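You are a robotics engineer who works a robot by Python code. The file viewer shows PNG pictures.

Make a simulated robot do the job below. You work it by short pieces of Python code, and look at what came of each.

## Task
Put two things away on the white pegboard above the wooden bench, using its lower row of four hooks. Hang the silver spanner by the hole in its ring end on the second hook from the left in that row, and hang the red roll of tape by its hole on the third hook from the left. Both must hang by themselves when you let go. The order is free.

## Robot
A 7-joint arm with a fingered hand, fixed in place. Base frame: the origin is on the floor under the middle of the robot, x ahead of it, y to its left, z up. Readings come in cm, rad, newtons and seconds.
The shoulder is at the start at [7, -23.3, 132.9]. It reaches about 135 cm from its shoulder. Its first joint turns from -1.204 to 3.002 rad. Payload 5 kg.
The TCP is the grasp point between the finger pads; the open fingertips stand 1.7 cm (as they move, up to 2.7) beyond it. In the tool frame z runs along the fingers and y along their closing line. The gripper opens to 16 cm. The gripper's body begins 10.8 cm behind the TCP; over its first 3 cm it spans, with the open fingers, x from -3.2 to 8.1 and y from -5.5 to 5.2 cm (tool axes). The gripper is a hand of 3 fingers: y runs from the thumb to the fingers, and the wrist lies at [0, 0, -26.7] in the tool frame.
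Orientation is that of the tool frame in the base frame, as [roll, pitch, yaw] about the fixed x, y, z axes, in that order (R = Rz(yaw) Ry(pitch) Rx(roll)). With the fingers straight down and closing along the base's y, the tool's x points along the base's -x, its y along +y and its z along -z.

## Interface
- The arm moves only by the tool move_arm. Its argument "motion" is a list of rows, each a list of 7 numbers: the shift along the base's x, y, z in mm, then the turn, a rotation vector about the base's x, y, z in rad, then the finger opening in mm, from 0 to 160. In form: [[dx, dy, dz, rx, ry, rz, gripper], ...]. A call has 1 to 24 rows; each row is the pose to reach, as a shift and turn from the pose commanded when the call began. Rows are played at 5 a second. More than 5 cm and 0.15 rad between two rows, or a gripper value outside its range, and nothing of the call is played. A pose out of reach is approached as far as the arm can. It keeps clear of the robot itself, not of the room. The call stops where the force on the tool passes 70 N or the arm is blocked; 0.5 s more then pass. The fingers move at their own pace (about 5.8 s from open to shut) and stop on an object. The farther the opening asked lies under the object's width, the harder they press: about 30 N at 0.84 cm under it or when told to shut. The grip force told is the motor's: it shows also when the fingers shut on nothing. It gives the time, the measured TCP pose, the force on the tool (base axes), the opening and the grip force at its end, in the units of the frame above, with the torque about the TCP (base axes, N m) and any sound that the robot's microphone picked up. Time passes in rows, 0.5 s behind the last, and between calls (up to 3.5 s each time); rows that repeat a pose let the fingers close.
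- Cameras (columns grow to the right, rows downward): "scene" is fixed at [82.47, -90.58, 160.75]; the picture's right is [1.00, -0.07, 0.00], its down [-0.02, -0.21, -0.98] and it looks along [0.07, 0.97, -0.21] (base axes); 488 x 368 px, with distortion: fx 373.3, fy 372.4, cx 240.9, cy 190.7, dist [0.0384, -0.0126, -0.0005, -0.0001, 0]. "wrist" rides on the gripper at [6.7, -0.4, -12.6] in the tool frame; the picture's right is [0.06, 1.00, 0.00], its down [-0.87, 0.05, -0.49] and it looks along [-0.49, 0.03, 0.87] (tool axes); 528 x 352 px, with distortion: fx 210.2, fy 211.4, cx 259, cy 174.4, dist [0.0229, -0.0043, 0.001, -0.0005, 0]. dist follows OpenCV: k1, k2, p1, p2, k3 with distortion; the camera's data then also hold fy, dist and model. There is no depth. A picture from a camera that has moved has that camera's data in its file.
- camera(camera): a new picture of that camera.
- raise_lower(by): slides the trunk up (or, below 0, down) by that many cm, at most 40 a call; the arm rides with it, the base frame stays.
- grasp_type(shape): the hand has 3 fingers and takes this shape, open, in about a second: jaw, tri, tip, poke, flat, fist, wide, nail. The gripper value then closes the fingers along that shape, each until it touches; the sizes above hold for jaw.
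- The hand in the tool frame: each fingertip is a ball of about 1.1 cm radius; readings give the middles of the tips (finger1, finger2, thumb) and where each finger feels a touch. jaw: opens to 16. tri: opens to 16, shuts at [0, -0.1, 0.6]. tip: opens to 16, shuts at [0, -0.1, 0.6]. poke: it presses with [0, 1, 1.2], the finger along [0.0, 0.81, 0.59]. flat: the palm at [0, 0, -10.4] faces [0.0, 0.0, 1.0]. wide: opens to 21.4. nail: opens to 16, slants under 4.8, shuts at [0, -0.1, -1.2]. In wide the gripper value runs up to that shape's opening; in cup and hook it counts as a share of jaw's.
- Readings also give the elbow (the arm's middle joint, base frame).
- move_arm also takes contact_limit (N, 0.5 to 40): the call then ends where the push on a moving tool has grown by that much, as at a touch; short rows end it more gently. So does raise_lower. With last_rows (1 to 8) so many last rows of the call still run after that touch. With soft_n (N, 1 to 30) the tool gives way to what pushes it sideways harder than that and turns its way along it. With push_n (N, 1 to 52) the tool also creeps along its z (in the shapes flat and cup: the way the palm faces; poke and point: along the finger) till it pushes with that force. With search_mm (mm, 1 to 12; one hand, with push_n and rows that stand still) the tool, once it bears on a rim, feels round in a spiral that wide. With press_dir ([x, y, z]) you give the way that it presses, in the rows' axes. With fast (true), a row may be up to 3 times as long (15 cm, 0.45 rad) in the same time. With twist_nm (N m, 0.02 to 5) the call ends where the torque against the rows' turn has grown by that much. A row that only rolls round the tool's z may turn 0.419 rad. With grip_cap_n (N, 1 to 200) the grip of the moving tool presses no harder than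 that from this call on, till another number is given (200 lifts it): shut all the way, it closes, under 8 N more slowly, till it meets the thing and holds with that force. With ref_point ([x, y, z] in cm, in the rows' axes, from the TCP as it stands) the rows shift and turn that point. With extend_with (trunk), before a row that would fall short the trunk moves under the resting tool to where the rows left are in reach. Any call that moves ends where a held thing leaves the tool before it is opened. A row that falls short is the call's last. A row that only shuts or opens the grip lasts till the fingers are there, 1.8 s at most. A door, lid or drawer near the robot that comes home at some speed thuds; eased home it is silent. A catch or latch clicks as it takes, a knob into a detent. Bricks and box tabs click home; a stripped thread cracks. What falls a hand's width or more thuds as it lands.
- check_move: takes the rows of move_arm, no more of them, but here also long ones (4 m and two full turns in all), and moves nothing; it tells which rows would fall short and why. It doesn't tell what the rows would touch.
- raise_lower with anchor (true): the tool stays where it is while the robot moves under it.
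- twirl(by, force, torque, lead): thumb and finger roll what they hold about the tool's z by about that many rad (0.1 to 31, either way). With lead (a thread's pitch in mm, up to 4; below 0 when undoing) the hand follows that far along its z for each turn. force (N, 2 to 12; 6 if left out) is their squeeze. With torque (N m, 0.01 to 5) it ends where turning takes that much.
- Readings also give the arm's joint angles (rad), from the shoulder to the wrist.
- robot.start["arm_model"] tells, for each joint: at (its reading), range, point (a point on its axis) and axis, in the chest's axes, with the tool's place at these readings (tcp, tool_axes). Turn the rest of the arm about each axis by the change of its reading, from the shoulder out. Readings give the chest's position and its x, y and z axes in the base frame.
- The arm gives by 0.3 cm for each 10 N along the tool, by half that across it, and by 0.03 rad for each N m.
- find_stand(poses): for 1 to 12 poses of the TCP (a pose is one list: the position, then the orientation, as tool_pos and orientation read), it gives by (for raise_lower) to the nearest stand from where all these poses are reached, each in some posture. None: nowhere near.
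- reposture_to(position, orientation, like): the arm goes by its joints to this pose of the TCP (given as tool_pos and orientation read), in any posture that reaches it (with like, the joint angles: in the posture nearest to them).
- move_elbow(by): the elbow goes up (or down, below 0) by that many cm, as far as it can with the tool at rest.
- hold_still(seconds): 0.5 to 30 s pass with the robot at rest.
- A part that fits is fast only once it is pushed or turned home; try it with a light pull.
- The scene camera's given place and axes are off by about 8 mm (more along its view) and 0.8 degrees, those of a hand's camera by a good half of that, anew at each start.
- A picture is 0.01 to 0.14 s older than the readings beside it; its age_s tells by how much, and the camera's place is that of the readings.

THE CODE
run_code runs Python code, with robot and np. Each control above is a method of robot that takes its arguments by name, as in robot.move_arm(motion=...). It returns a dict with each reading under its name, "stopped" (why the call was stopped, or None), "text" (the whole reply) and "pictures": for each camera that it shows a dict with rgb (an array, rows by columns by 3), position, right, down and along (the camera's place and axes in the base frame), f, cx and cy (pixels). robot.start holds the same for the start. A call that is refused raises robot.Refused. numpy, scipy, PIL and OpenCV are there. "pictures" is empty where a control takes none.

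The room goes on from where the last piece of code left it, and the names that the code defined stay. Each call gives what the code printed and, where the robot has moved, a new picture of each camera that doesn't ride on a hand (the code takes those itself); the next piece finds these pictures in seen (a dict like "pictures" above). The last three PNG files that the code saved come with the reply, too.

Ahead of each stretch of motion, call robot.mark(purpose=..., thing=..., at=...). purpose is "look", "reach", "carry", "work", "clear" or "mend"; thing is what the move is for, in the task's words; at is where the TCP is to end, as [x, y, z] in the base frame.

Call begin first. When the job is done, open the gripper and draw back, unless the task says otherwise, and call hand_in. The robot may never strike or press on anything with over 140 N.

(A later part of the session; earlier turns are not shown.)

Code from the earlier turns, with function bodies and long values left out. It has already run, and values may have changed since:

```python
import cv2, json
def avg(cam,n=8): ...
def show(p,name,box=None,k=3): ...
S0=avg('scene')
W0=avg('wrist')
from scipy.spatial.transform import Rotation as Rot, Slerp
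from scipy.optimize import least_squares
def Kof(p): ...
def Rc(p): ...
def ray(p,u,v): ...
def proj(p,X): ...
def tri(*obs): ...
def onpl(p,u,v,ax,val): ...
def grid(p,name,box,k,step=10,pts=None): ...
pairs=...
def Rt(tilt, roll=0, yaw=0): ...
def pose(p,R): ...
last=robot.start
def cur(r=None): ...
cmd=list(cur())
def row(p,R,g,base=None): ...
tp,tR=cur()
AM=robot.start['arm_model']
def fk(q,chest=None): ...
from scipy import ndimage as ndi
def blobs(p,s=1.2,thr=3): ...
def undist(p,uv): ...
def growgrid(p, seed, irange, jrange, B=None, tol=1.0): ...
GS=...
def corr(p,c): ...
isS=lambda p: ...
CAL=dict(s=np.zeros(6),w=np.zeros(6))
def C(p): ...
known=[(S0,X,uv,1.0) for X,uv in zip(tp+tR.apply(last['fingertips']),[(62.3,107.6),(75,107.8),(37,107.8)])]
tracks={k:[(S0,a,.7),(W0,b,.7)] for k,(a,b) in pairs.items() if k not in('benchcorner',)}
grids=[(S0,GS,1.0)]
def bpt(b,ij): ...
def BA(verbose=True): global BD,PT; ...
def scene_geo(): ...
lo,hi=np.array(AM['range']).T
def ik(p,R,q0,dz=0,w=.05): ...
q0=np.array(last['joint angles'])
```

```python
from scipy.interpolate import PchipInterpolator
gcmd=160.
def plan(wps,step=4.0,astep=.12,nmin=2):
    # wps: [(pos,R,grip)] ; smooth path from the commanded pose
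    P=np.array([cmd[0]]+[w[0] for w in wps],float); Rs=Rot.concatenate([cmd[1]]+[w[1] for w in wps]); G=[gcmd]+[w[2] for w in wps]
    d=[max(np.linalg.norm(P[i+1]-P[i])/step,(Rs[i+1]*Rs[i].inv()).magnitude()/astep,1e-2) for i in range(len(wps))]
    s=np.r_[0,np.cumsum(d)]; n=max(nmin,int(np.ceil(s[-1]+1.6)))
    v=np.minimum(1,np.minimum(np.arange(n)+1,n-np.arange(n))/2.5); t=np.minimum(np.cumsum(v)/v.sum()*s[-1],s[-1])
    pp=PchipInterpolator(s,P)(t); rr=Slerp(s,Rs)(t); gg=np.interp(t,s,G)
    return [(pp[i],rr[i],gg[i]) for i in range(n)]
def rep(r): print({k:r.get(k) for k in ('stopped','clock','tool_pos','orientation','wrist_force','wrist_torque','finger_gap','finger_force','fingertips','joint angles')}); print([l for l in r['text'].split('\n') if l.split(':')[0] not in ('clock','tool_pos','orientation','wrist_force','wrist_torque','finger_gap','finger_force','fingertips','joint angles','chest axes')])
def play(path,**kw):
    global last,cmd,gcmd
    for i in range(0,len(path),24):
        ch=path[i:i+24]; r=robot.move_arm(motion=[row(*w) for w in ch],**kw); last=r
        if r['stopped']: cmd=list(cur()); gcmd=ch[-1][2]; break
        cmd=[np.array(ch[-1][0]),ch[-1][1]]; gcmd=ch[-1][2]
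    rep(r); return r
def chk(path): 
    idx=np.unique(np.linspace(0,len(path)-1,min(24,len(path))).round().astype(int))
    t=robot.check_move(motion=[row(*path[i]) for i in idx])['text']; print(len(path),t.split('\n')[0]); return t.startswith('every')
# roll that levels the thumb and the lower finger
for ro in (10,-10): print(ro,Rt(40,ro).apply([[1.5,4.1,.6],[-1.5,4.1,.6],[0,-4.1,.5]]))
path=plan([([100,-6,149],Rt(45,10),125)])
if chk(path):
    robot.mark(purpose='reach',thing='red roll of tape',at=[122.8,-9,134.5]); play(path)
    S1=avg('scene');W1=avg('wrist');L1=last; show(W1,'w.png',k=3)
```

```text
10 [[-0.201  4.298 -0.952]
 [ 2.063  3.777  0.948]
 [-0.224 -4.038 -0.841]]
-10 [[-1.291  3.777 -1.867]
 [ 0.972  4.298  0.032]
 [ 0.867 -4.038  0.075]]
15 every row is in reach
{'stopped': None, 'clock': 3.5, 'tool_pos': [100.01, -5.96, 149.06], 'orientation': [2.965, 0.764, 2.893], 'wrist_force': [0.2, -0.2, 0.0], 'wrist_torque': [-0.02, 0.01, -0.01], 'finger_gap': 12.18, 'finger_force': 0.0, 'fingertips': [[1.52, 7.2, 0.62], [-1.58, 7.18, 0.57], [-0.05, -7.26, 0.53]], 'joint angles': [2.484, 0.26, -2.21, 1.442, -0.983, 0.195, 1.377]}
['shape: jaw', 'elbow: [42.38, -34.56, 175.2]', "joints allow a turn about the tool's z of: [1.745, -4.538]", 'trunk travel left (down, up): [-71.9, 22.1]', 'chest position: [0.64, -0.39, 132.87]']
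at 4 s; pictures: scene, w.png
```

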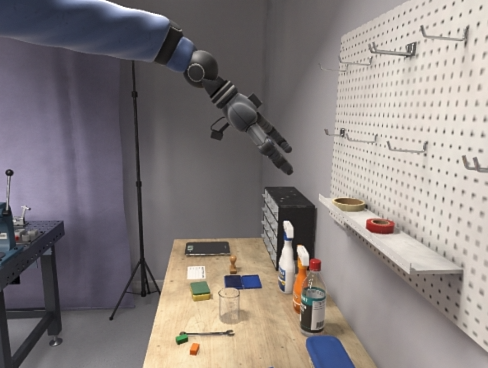

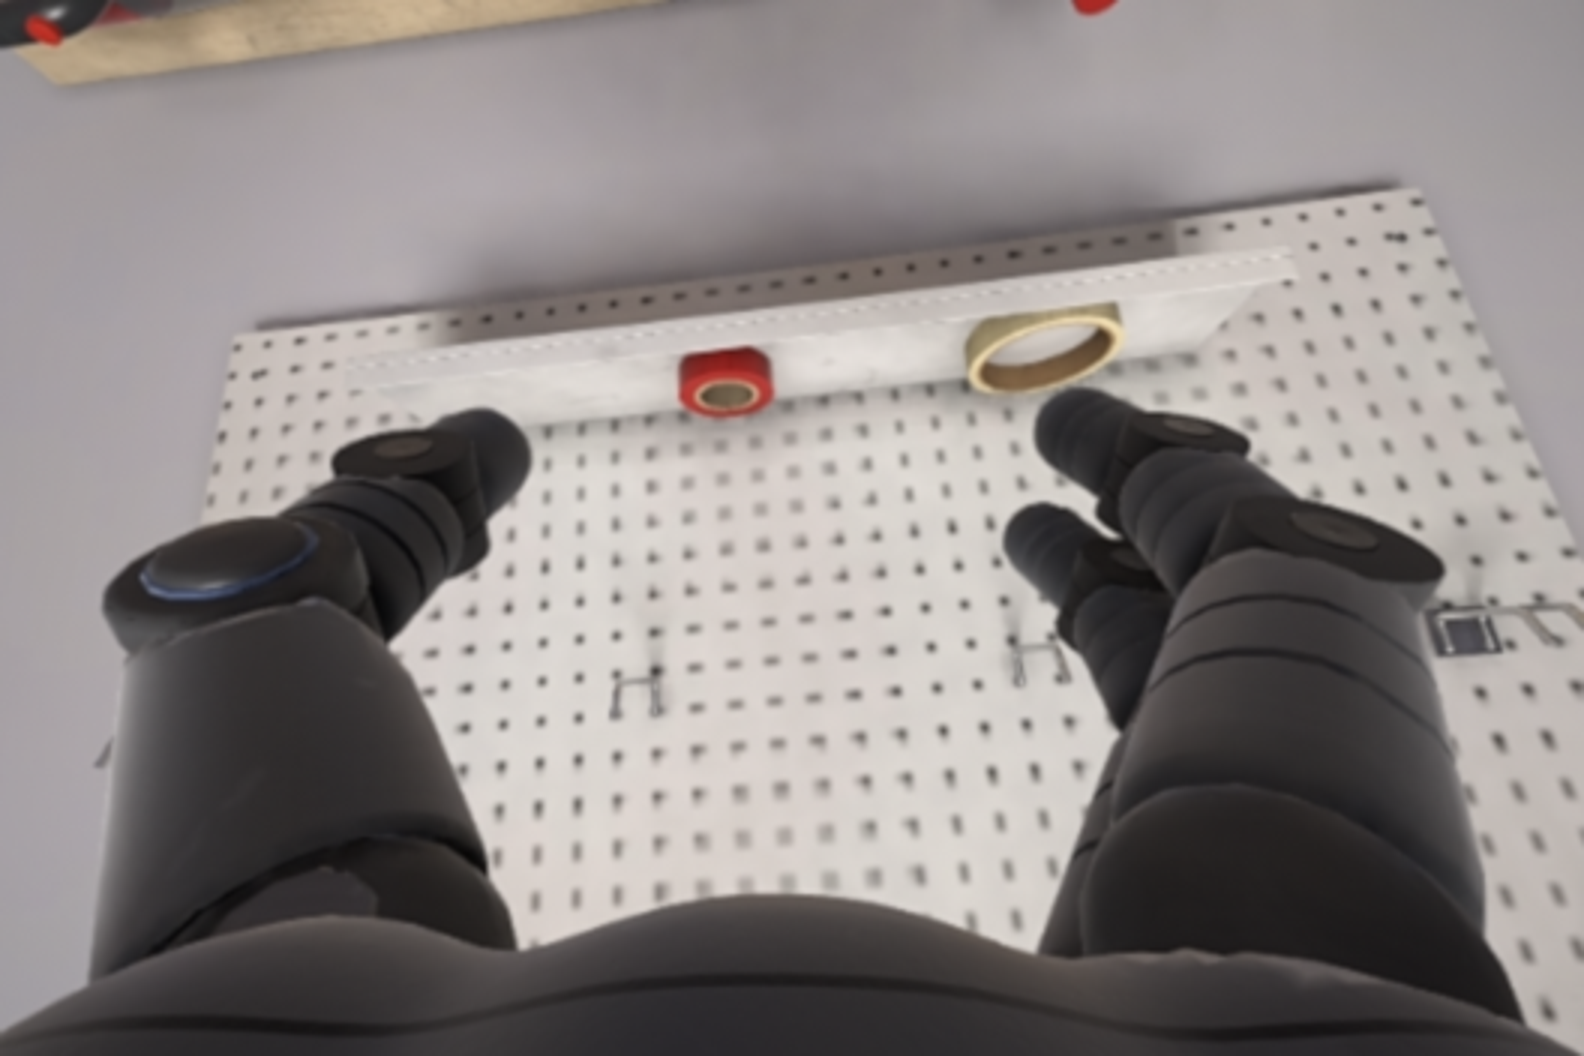

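```python
f3=lambda u,v,k=3:((u+.5)/k-.5,(v+.5)/k-.5)
G1=growgrid(W1,{(1,0):f3(698,708),(3,0):f3(780,703),(-3,0):f3(540,727),(0,-2):f3(655,632),(7,-1):f3(936,647),(3,1):f3(782,745),(-2,-1):f3(579,682)},range(-11,22),range(-6,4),tol=1.0)
print(len(G1))
grid(W1,'a.png',(190,195,370,255),8,pts=list(G1.values()));grid(W1,'b.png',(215,100,275,150),14)
tp,tR=cur(); grid(S1,'c.png',(200,85,310,185),9,pts=proj(C(S1),tp+tR.apply(last['fingertips']+[[6.7,-.4,-12.6],[0,0,-26.7]])))
print(proj(C(W1),tp+tR.apply(last['fingertips']))*3+1, proj(W1,tp+tR.apply(last['fingertips']))*3+1)
```

```text
168
[[1097.057  433.096]
 [1057.914  550.102]
 [ 462.971  459.954]] [[1102.915  445.365]
 [1063.393  563.481]
 [ 458.721  474.295]]
at 4 s; pictures: a.png, b.png, c.png
```

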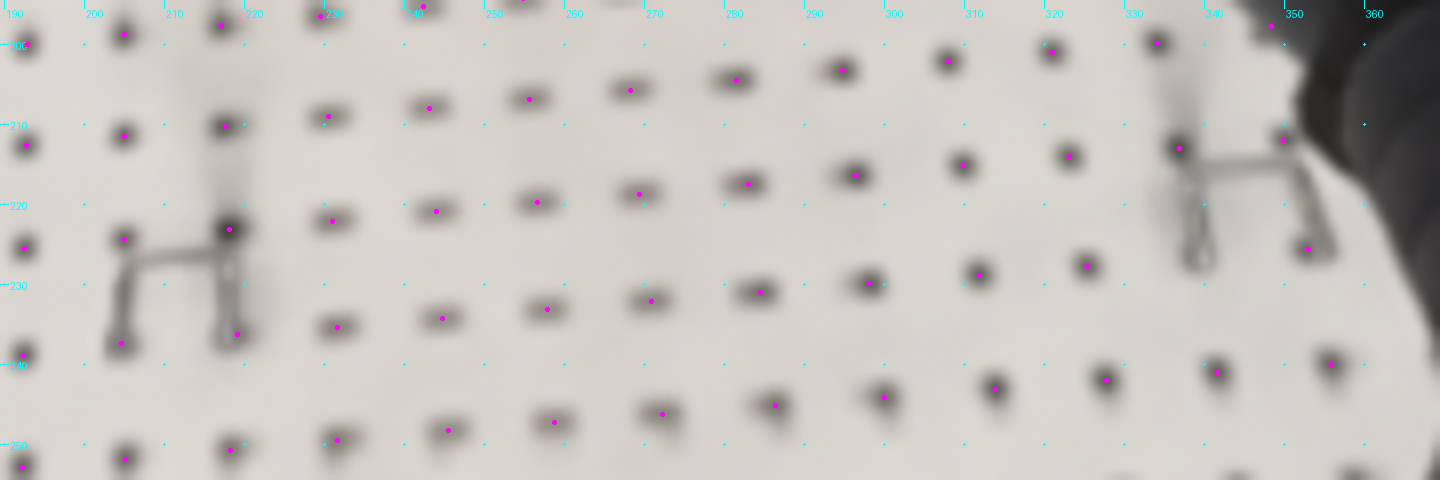

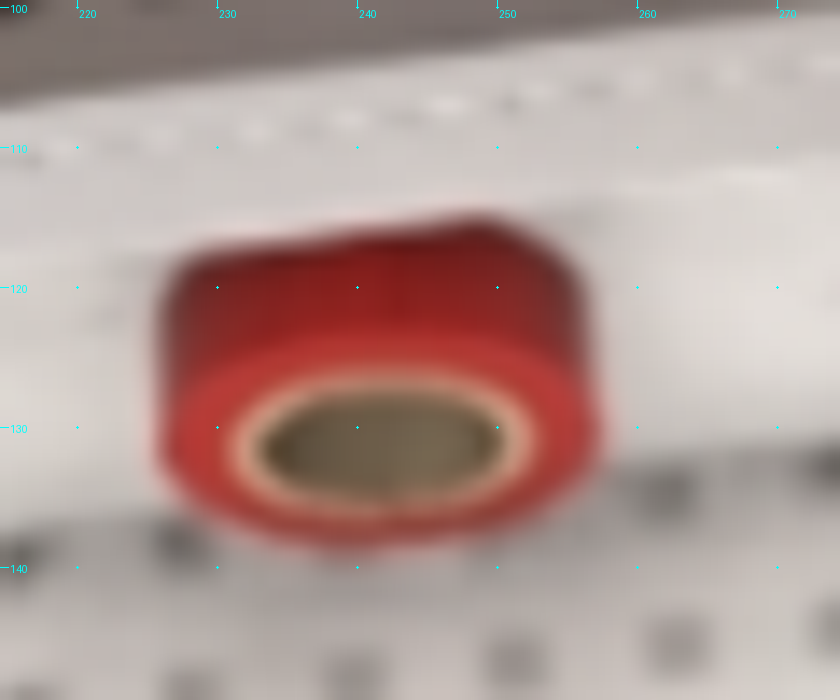

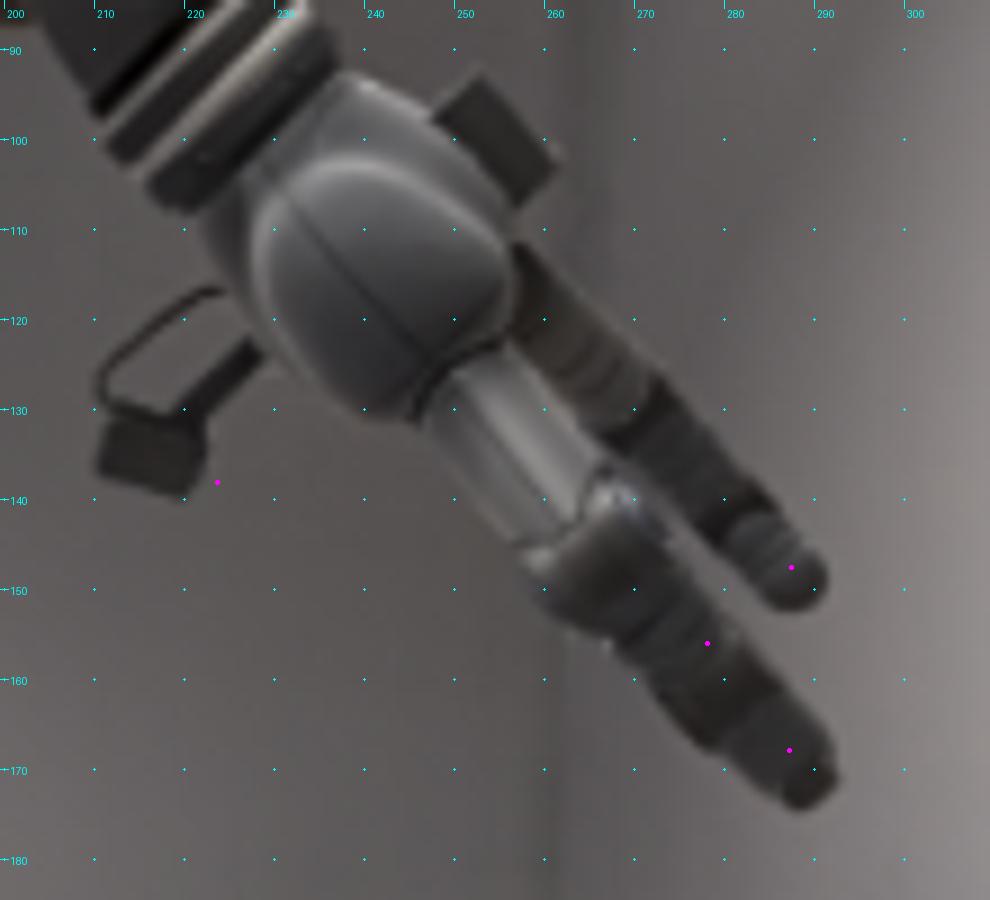

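```python
for k in [(0,0),(-1,0)]: G1.pop(k,None)
grids.append((W1,G1,1.0))
F=tp+tR.apply(last['fingertips'])
known+= [(S1,F[1],(287,148.2),1.),(S1,F[2],(287,168.6),1.)]
tracks['h3tip']=[(S0,(387.3,141),.5),(W1,(204.2,238.3),.7)]
tracks['h3bend']=[(S0,(390,149.3),.5),(W1,(205.8,227.2),.5)]
tracks['h3root']=[(S0,(424,151),.5),(W1,(217.8,226),.7)]
tracks['h2tip']=[(S0,(346,133.2),.5),(W1,(355.2,226.2),.5)]
tracks['h2bend']=[(S0,(348.5,140),.5),(W1,(351,214.8),.5)]
tracks['h2root']=[(S0,(374.5,141.5),.5),(W1,(338.2,215.8),.7)]
tracks['tape']=[(S0,(380,221.7),.5),(W1,(241.7,131.3),.5)]
tracks['boardcorner'].append((W1,f3(1420,188),1.))
BA(); scene_geo()
```

```text
scene [ 0.675  0.486  0.769 -0.004  0.013 -0.012] wrist [ 0.07   0.213 -0.664 -0.007  0.    -0.005] +- [0.379 0.165 0.14  0.003 0.004 0.001]
board [127.412 -16.273 153.781   0.007   2.531   2.525] +- [0.293 0.401 0.121 0.004 0.015 0.014]
prior  [ 0.8  0.6  0.5 -0.3  0.9 -0.9  0.2  0.5 -1.1 -0.9  0.  -0.6  0.2 -0.1
 -0.1]
k0  [0.7 0.4]
k1  [0.5 0.7]
k2  [-0.  -0.3]
k3  [ 0.4 -0.2]
k4  [-0.2 -0.2]
g0  0.22
g1  0.28
ring [74.733 15.921 90.709] [-0.4  0.2  0.2  0.7]
jaw [89.648 16.058 90.443] [ 0.1 -0.1 -0.  -0.2]
green [74.584 13.101 91.698] [-0.1  0.1  0.1  0.2]
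orange [78.632  8.179 91.713] [-0.4  0.2  0.2  0.6]
glasstop [89.517 25.051 99.635] [-0.1  0.   0.   0.1]
cap [115.349  15.203 114.51 ] [-0.4  0.5  0.1  0.8]
padcorner [103.842  45.922  90.358] [ 0.4 -0.4 -0.1 -0.6]
boardcorner [127.471  40.169 121.915] [ 0.3 -0.5  0.2  0.7 -0.3 -1.1]
h3tip [119.193 -16.293 153.891] [-0.   0.5  0.1  0.5]
h3bend [119.941 -16.28  152.205] [-0.   0.5  0.1  0.4]
h3root [127.136 -16.276 151.875] [-0.   0.5  0.1  0.6]
h2tip [118.969   6.443 153.906] [0.  0.9 0.1 0.4]
h2bend [119.778   6.446 152.19 ] [-0.   0.5  0.   0.3]
h2root [126.887   6.56  151.841] [-0.   0.3  0.   0.3]
tape [122.5    -9.905 134.798] [-0.1  0.2  0.   0.2]
h2 [array([118.977,   6.505, 154.066]), array([119.797,   6.505, 152.246]), array([126.86 ,   6.505, 151.883])]
h3 [array([119.174, -16.273, 153.977]), array([119.943, -16.273, 152.257]), array([127.135, -16.273, 151.924])]
shelf corner [127.412 -31.817 132.845] [127.412 -10.062 132.733] [array([117.784, -31.817, 134.308]), array([117.833, -31.817, 132.257])]
tape front bottom [122.207 -12.483 132.845] top [122.141 -12.483 134.689]
tape [array([122.627,  -9.666, 134.745]), array([119.573,  -9.027, 134.745]), array([125.492, -10.753, 134.745]), array([121.004,  -9.305, 134.745]), array([124.167, -10.177, 134.745])]
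tape2 [array([122.532,  10.055, 134.745]), array([118.18 ,  11.332, 134.745]), array([126.566,   8.24 , 134.745])] [122.273   6.328 132.845]
at 4 s; pictures: none, as the robot has not moved
```

```python
Rg=Rt(37,10); PIN=np.array([.75,0,.55])
tg=np.array([122.4,-9.9,134.1])-Rg.apply(PIN); print(tg)
pre=tg+[-3,0,4.5]
path=plan([(pre,Rg,88)])
if chk(path+[(tg,Rg,88)]):
    robot.mark(purpose='reach',thing='red roll of tape',at=list(map(float,tg))); play(path)
    S2=avg('scene');W2=avg('wrist');L2=last; show(W2,'w.png',k=3)
    tp,tR=cur(); F=tp+tR.apply(last['fingertips']); print(F); grid(S2,'c.png',(310,150,420,250),9,pts=proj(C(S2),F))
```

```text
[122.659 -10.03  134.984]
9 every row is in reach
{'stopped': None, 'clock': 6.3, 'tool_pos': [119.53, -9.67, 139.49], 'orientation': [3.006, 0.639, 2.916], 'wrist_force': [-0.1, -0.3, 0.1], 'wrist_torque': [-0.03, -0.03, 0.01], 'finger_gap': 8.64, 'finger_force': 0.0, 'fingertips': [[1.51, 5.41, 0.58], [-1.57, 5.38, 0.63], [-0.04, -5.49, 0.49]], 'joint angles': [2.103, 0.047, -2.211, 0.644, -1.049, 0.414, 0.93]}
['shape: jaw', 'elbow: [56.55, -23.02, 159.42]', "joints allow a turn about the tool's z of: [2.618, -4.189]", 'trunk travel left (down, up): [-71.9, 22.1]', 'chest position: [0.8, -0.29, 132.84]']
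[[119.474  -4.077 138.715]
 [121.91   -4.66  140.509]
 [119.073 -15.078 138.528]]
at 6 s; pictures: scene, w.png, c.png
```

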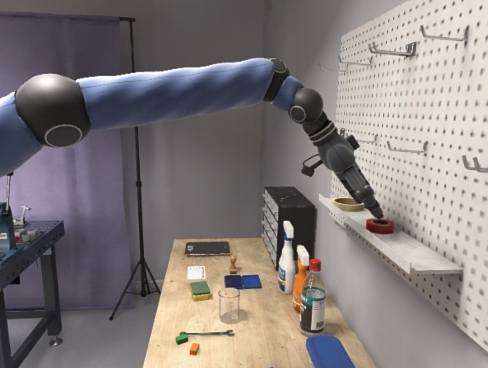

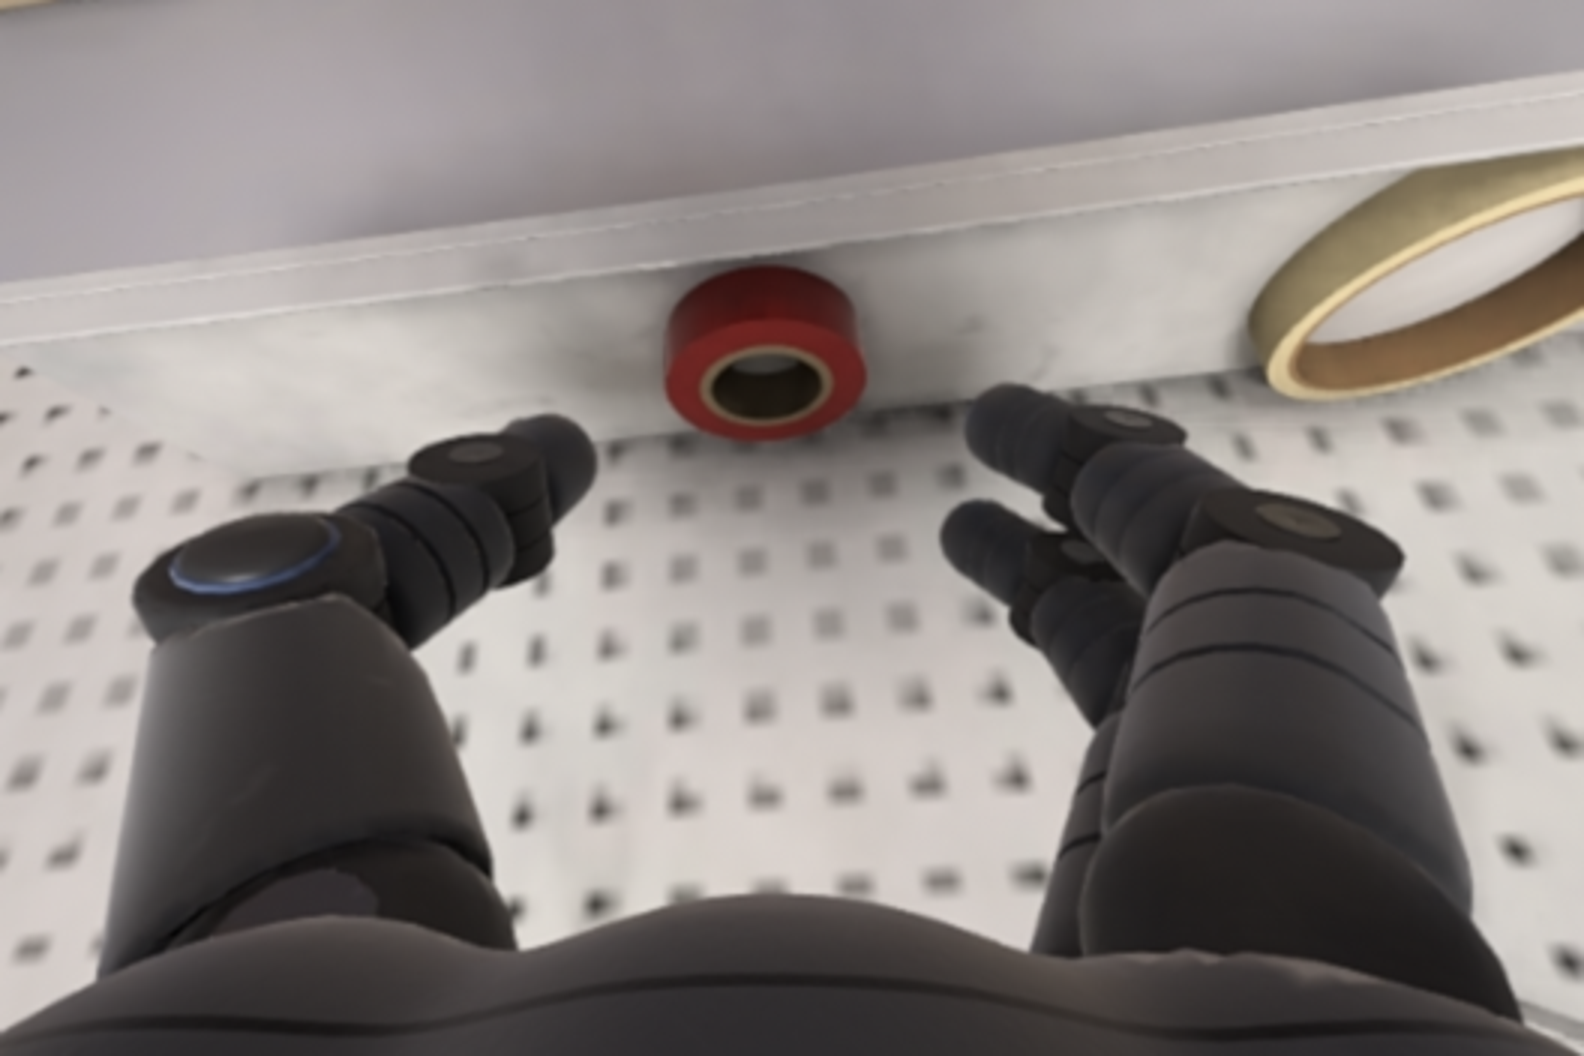

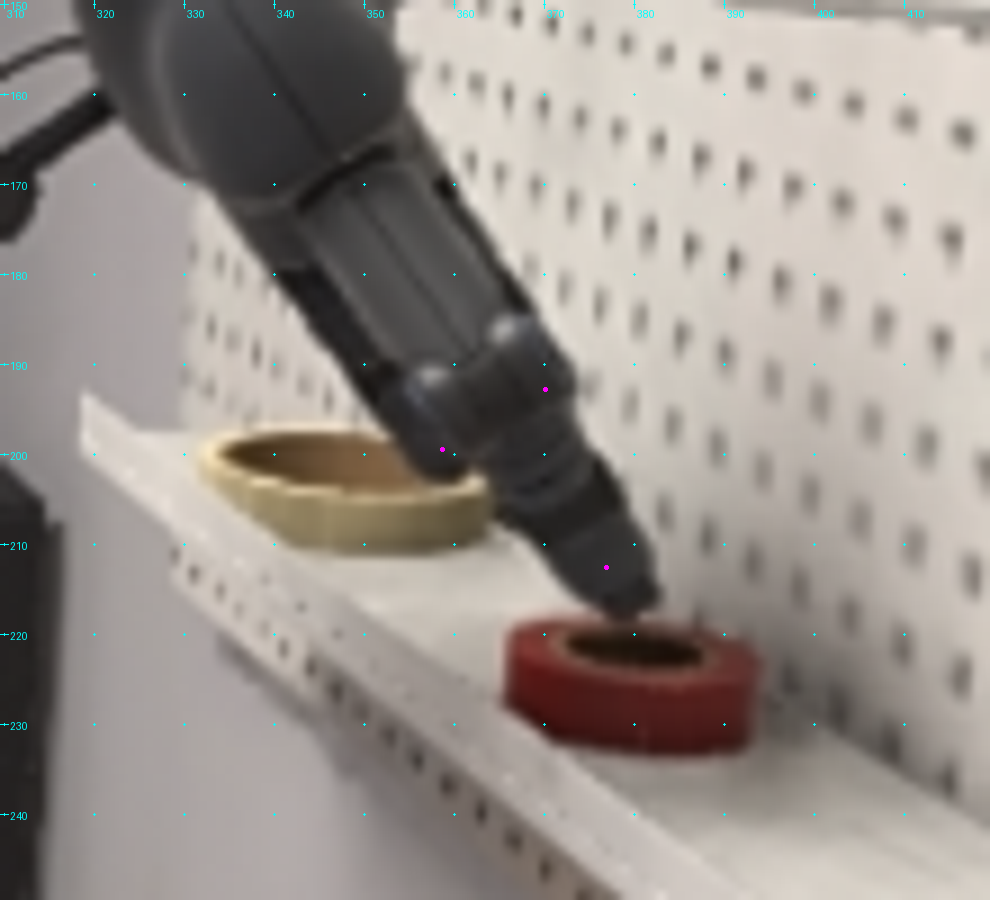

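```python
def autogrid(p,s=2.0,tol=4,irange=range(-11,22),jrange=range(-7,9),thr=5):
    B=blobs(p,s,thr); g=p['rgb'].astype(float).mean(2); G={}; q=C(p)
    r=int(5*s)
    for i in irange:
        for j in jrange:
            if i in (0,9) and j in (0,-1): continue
            X=bpt(BD,(i,j))[0]; d=(X-q['position']); 
            if d@q['along']<.5*np.linalg.norm(d): continue
            uv=proj(q,X); dd=np.linalg.norm(B-uv,axis=1); k=dd.argmin(); u,v=B[k].round().astype(int)
            if dd[k]<tol and r<u<g.shape[1]-r-1 and r<v<g.shape[0]-r-1:
                w=g[v-r:v+r+1,u-r:u+r+1]; e=np.r_[w[0],w[-1],w[:,0],w[:,-1]]
                if e.min()>.8*e.max() and e.min()>110: G[(i,j)]=tuple(B[k])
    return G
G2=autogrid(W2); print(len(G2)); grids.append((W2,G2,1.0))
tracks['tape'].append((W2,f3(766,387.5),.5))
BA(False); print({k:PT[k] for k in PT if k[0]=='h' or k=='tape'})
def circ(c,r,n=(0,0,1),m=36):
    n=np.array(n,float);n/=np.linalg.norm(n);a=np.cross(n,[0,1,0.]);a/=np.linalg.norm(a);b=np.cross(n,a);t=np.linspace(0,2*np.pi,m,endpoint=False)
    return np.array(c)+r*(np.outer(np.cos(t),a)+np.outer(np.sin(t),b))
c=PT['tape']; grid(W2,'a.png',(205,75,305,160),10,pts=proj(C(W2),np.r_[circ(c,3.0),circ(c,1.6),circ(c-[0,0,1.9],3.0)]))
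```

```text
34
scene [ 0.304  0.463  0.591 -0.004  0.015 -0.012] wrist [ 0.215  0.417 -0.811 -0.002 -0.001 -0.004] +- [0.293 0.132 0.128 0.001 0.001 0.001]
board [127.431 -16.2   153.775   0.004   2.541   2.537] +- [0.164 0.296 0.113 0.002 0.006 0.006]
{'h3tip': array([119.168, -16.206, 153.914]), 'h3bend': array([119.92 , -16.195, 152.227]), 'h3root': array([127.153, -16.201, 151.865]), 'h2tip': array([118.983,   6.582, 153.958]), 'h2bend': array([119.8  ,   6.592, 152.23 ]), 'h2root': array([126.95 ,   6.708, 151.841]), 'tape': array([122.466,  -9.785, 134.669])}
at 6 s; pictures: a.png
```

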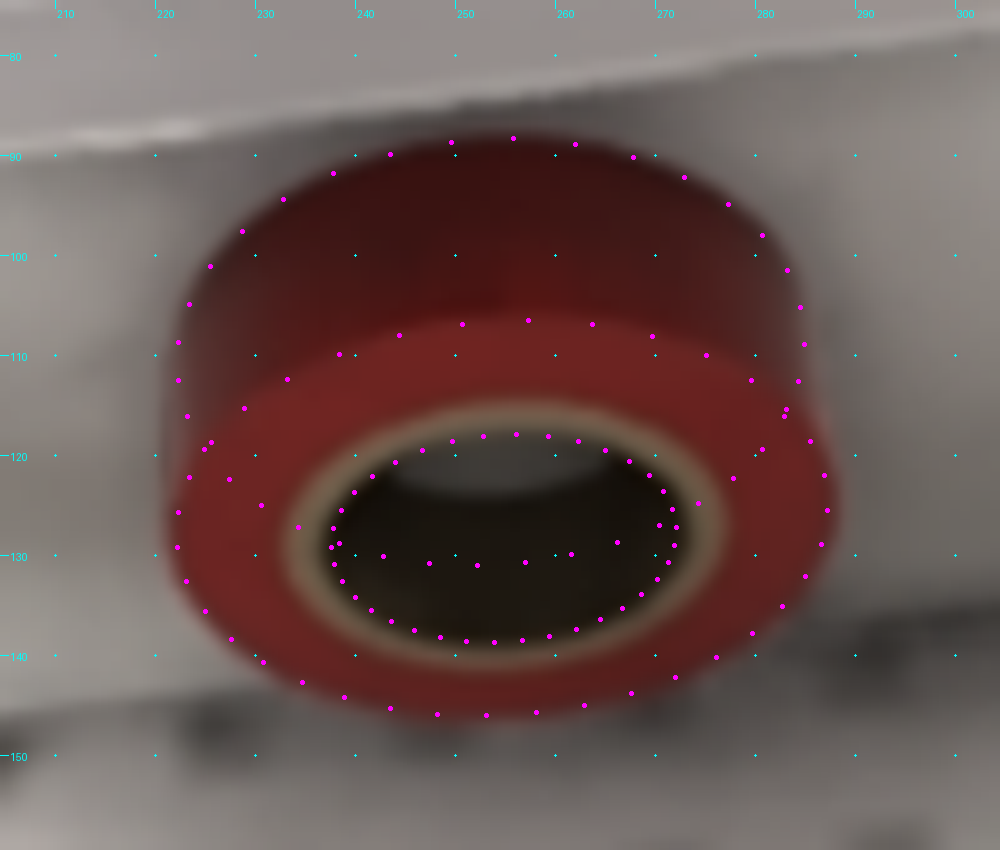

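```python
def tips():
    tp,tR=cur(); return tp+tR.apply(last['fingertips'])
F=tips(); d=np.array([122.45,-9.79,134.05])-(F[0]+F[2])/2
path=plan([(cmd[0]+d*[.75,1,.6],Rg,80),(cmd[0]+d,Rg,75)],step=1.2)
if chk(path):
    r=play(path,contact_limit=3); print(tips())
    W3=avg('wrist',3); show(W3,'w.png',k=2)
```

```text
7 every row is in reach
{'stopped': "stopped in row 7: the force on the tool changed by as much as was asked; the commanded pose now lies on the row's line, as far along as the tool got", 'clock': 9.4, 'tool_pos': [122.78, -10.06, 135.22], 'orientation': [3.01, 0.637, 2.917], 'wrist_force': [-1.3, 0.1, 0.1], 'wrist_torque': [0.03, 0.03, 0.0], 'finger_gap': 7.56, 'finger_force': 0.1, 'fingertips': [[1.41, 4.91, 0.67], [-1.52, 4.88, 0.56], [-0.01, -5.03, 0.52]], 'joint angles': [2.019, -0.005, -2.25, 0.501, -1.016, 0.452, 0.892]}
['shape: jaw', 'elbow: [58.81, -19.83, 155.09]', "joints allow a turn about the tool's z of: [2.269, -4.189]", 'trunk travel left (down, up): [-71.9, 22.1]', 'chest position: [0.85, -0.27, 132.84]', "stopped in row 7: the force on the tool changed by as much as was asked; the commanded pose now lies on the row's line, as far along as the tool got"]
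[[122.79   -4.979 134.365]
 [125.016  -5.533 136.193]
 [122.374 -15.012 134.281]]
at 9 s; pictures: scene, w.png
```

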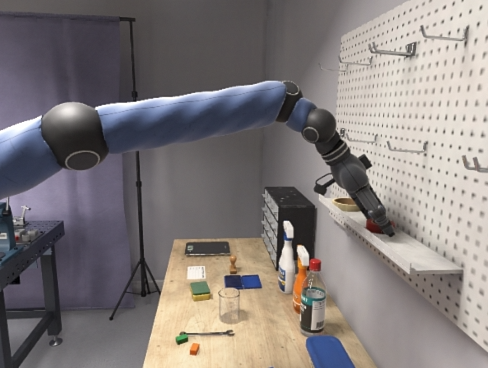

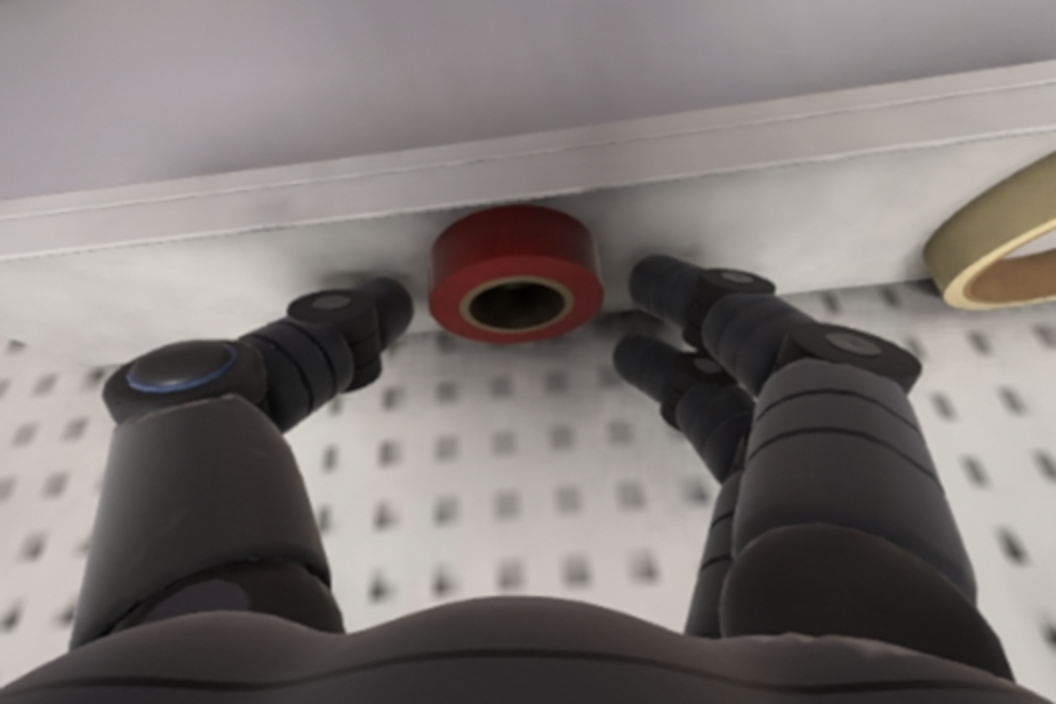

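```python
p=cmd[0]+[-.1,.12,0]; R=cmd[1]
r=play([(p,R,66),(p,R,55),(p,R,55),(p,R,55)],grip_cap_n=15); print(tips())
W3=avg('wrist',3); show(W3,'w.png',k=2)
```

```text
{'stopped': None, 'clock': 12.2, 'tool_pos': [122.41, -10.07, 135.17], 'orientation': [3.007, 0.64, 2.917], 'wrist_force': [-0.6, 0.4, -0.1], 'wrist_torque': [-0.01, 0.0, 0.05], 'finger_gap': 5.5, 'finger_force': 0.6, 'fingertips': [[1.5, 3.99, 0.53], [-1.54, 3.56, 0.58], [0.03, -3.96, 0.56]], 'joint angles': [2.026, 0.007, -2.236, 0.531, -1.018, 0.435, 0.897]}
['mean force: [-0.08, 0.12, -0.05]', 'shape: jaw', 'touch: [[1.2, 3.12, 0.76], -, [-0.02, -2.88, 0.73]]', 'elbow: [58.48, -20.68, 155.56]', "joints allow a turn about the tool's z of: [2.443, -4.189]", 'trunk travel left (down, up): [-71.9, 22.1]', 'chest position: [0.82, -0.3, 132.84]']
[[122.128  -5.877 134.282]
 [124.474  -6.843 136.012]
 [122.162 -13.961 134.281]]
at 12 s; pictures: scene, w.png
```

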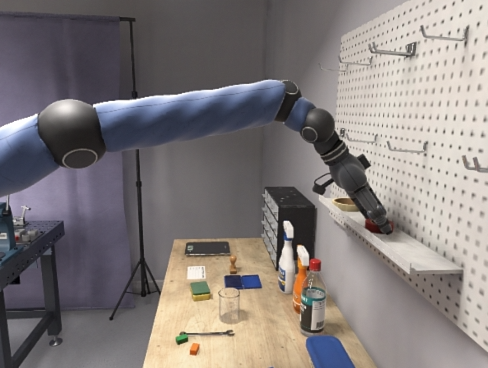

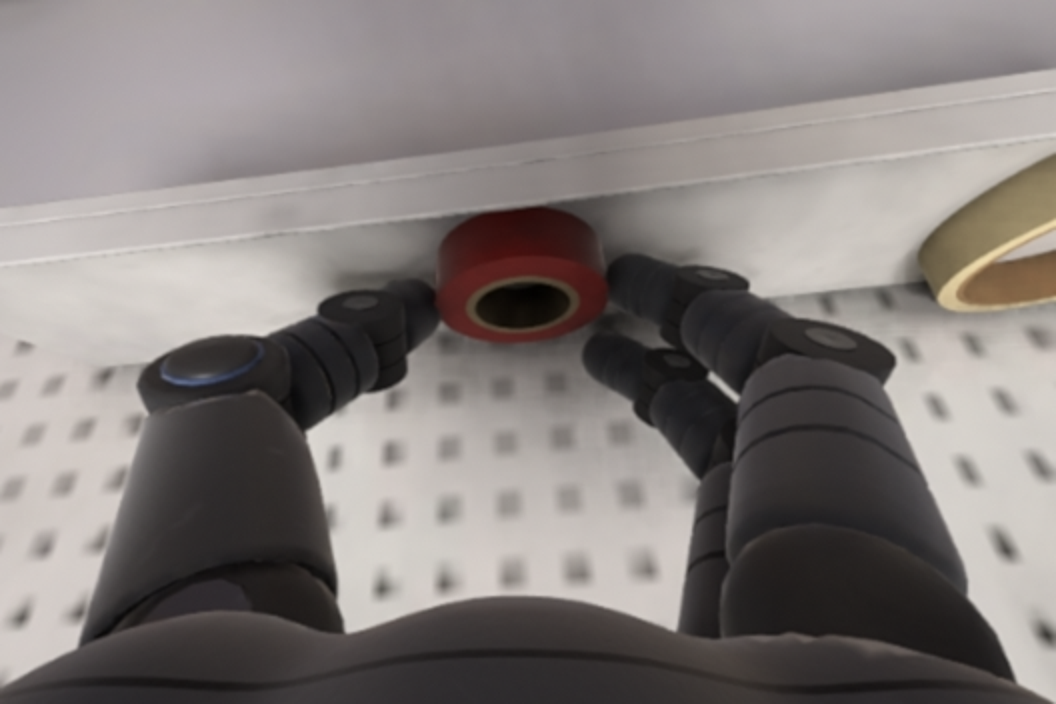

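```python
r=play([(p,R,46),(p,R,46),(p,R,46)],grip_cap_n=15); print(tips())
W3=avg('wrist',3); show(W3,'w.png',k=2)
```

```text
{'stopped': None, 'clock': 13.5, 'tool_pos': [122.42, -10.04, 135.18], 'orientation': [3.005, 0.636, 2.915], 'wrist_force': [0.1, -0.1, 0.2], 'wrist_torque': [0.05, 0.01, 0.01], 'finger_gap': 4.84, 'finger_force': 9.8, 'fingertips': [[1.44, 4.15, 0.72], [-1.46, 2.58, 0.51], [0.01, -3.5, 0.35]], 'joint angles': [2.026, 0.007, -2.236, 0.529, -1.018, 0.436, 0.897]}
['mean force: [-0.02, 0.0, 0.4]', 'shape: jaw', 'touch: [[1.24, 3.38, 0.78], -, [0.02, -2.55, 0.6]]', 'elbow: [58.48, -20.68, 155.56]', "joints allow a turn about the tool's z of: [2.443, -4.189]", 'trunk travel left (down, up): [-71.9, 22.1]', 'chest position: [0.83, -0.27, 132.84]']
[[122.323  -5.698 134.205]
 [124.243  -7.766 135.923]
 [122.12  -13.48  134.512]]
at 14 s; pictures: scene, w.png
```

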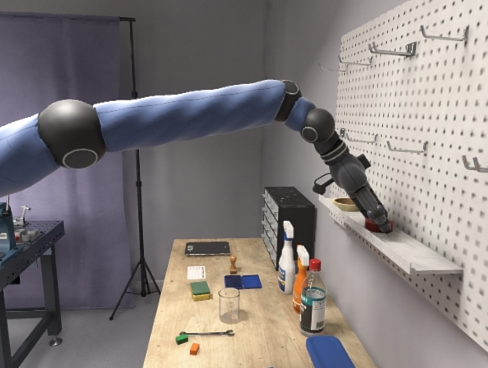

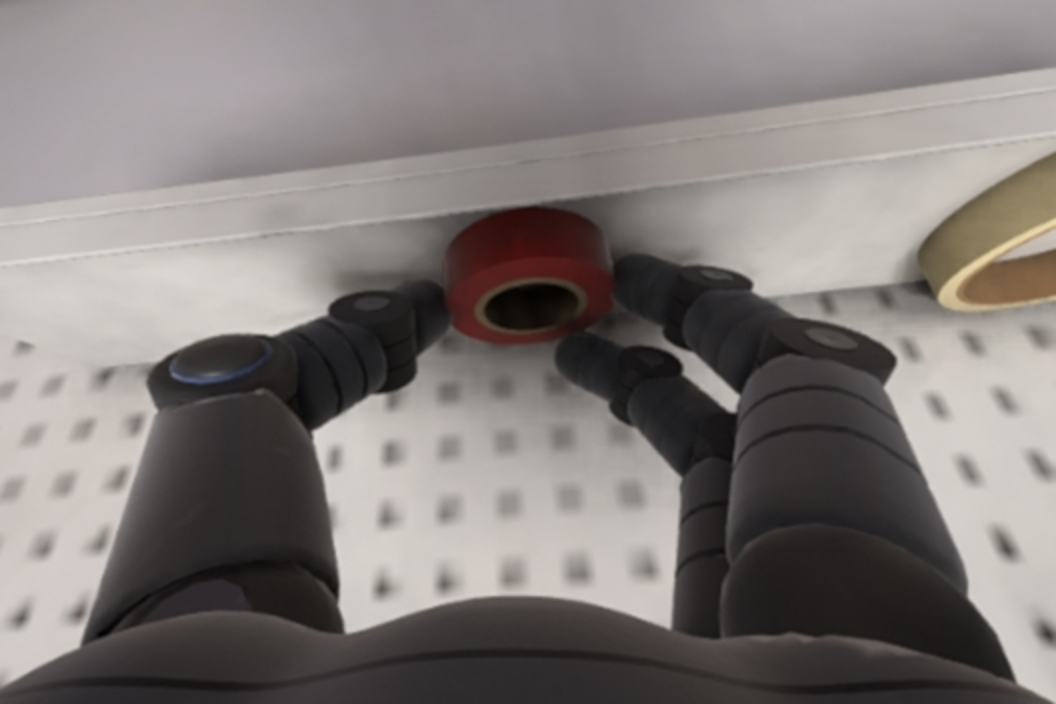

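```python
tp,tR=cur(); TC=tR.inv().apply(np.array([122.42,-9.55,133.75])-tp); TA=tR.inv().apply([0,0,1]); print(TC,TA)
Rh=Rt(105,10); front=np.array([115.3,-16.2,154.3])-Rh.apply(TC)
robot.mark(purpose='carry',thing='red roll of tape',at=list(map(float,np.array([123,-16.2,151])-Rh.apply(TC))))
path=plan([(cmd[0]+[-.6,0,3.2],Rg,46)],step=1.2)
if chk(path): play(path); W4=avg('wrist',3); show(W4,'w.png',k=2)
```

```text
[0.938 0.325 1.14 ] [-0.594  0.11  -0.797]
5 every row is in reach
{'stopped': None, 'clock': 15.2, 'tool_pos': [121.86, -10.11, 138.56], 'orientation': [3.012, 0.629, 2.928], 'wrist_force': [0.6, -0.6, 1.2], 'wrist_torque': [0.0, 0.01, -0.01], 'finger_gap': 4.87, 'finger_force': 9.5, 'fingertips': [[1.53, 4.01, 0.66], [-1.48, 2.79, 0.48], [-0.03, -3.54, 0.51]], 'joint angles': [2.04, -0.031, -2.274, 0.445, -1.051, 0.518, 0.853]}
['shape: jaw', 'touch: [[1.21, 3.3, 0.81], -, [0.01, -2.76, 0.76]]', 'elbow: [57.71, -18.79, 156.08]', "joints allow a turn about the tool's z of: [2.269, -4.014]", 'trunk travel left (down, up): [-71.9, 22.1]', 'chest position: [0.84, -0.26, 132.84]']
at 15 s; pictures: scene, w.png
```

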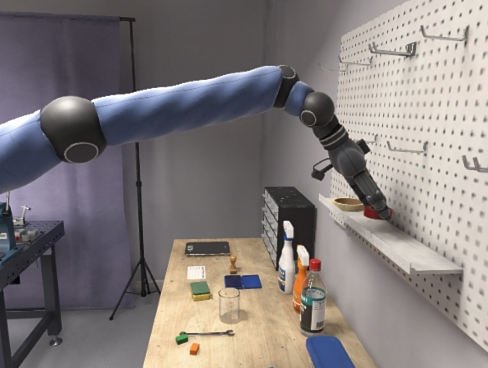

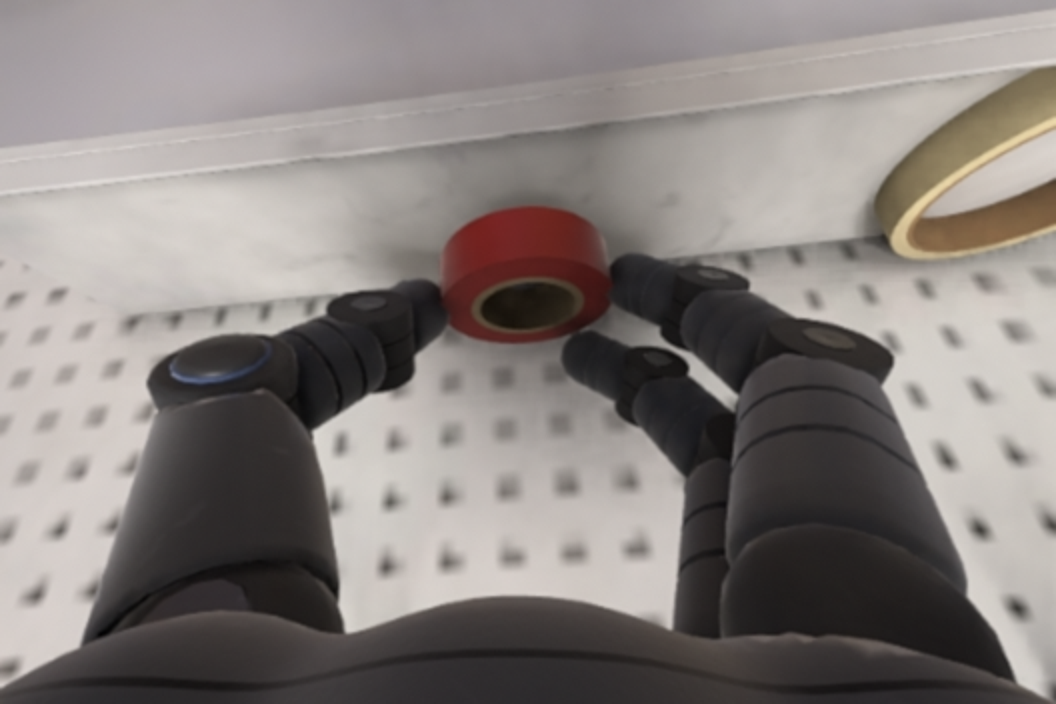

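```python
path=plan([([116,-12,143.5],Rt(60,10),46),(front,Rh,46)],step=3,astep=.1)
if chk(path):
    play(path); W5=avg('wrist'); S5=avg('scene'); L5=last
    tp,tR=cur(); c=tp+tR.apply(TC); a=tR.apply(TA); print(c,a)
    def tapem(c,a): return np.r_[circ(c+.95*a,3.1,a),circ(c+.95*a,1.7,a),circ(c-.95*a,3.1,a)]
    hk=[PT[k] for k in PT if k[0]=='h']
    grid(W5,'a.png',(0,0,528,352),3,step=50,pts=proj(C(W5),np.r_[tapem(c,a),hk])); grid(S5,'b.png',(320,110,440,190),9,pts=proj(C(S5),tapem(c,a)))
```

```text
14 every row is in reach
{'stopped': None, 'clock': 19.3, 'tool_pos': [113.65, -16.77, 155.1], 'orientation': [0.572, 1.261, 0.594], 'wrist_force': [-0.7, 0.2, -0.5], 'wrist_torque': [0.0, 0.02, 0.03], 'finger_gap': 4.87, 'finger_force': 9.7, 'fingertips': [[1.53, 4.01, 0.66], [-1.48, 2.79, 0.48], [-0.03, -3.54, 0.51]], 'joint angles': [2.155, 0.557, -2.169, 1.562, 0.038, -0.929, 0.637]}
['shape: jaw', 'touch: [[1.21, 3.32, 0.83], -, [0.04, -2.65, 0.68]]', 'elbow: [49.38, -50.51, 158.39]', "joints allow a turn about the tool's z of: [4.712, -4.014]", 'trunk travel left (down, up): [-71.9, 22.1]', 'chest position: [0.53, -0.46, 132.89]']
[114.975 -16.29  154.553] [-0.925  0.007  0.379]
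at 19 s; pictures: scene, a.png, b.png
```

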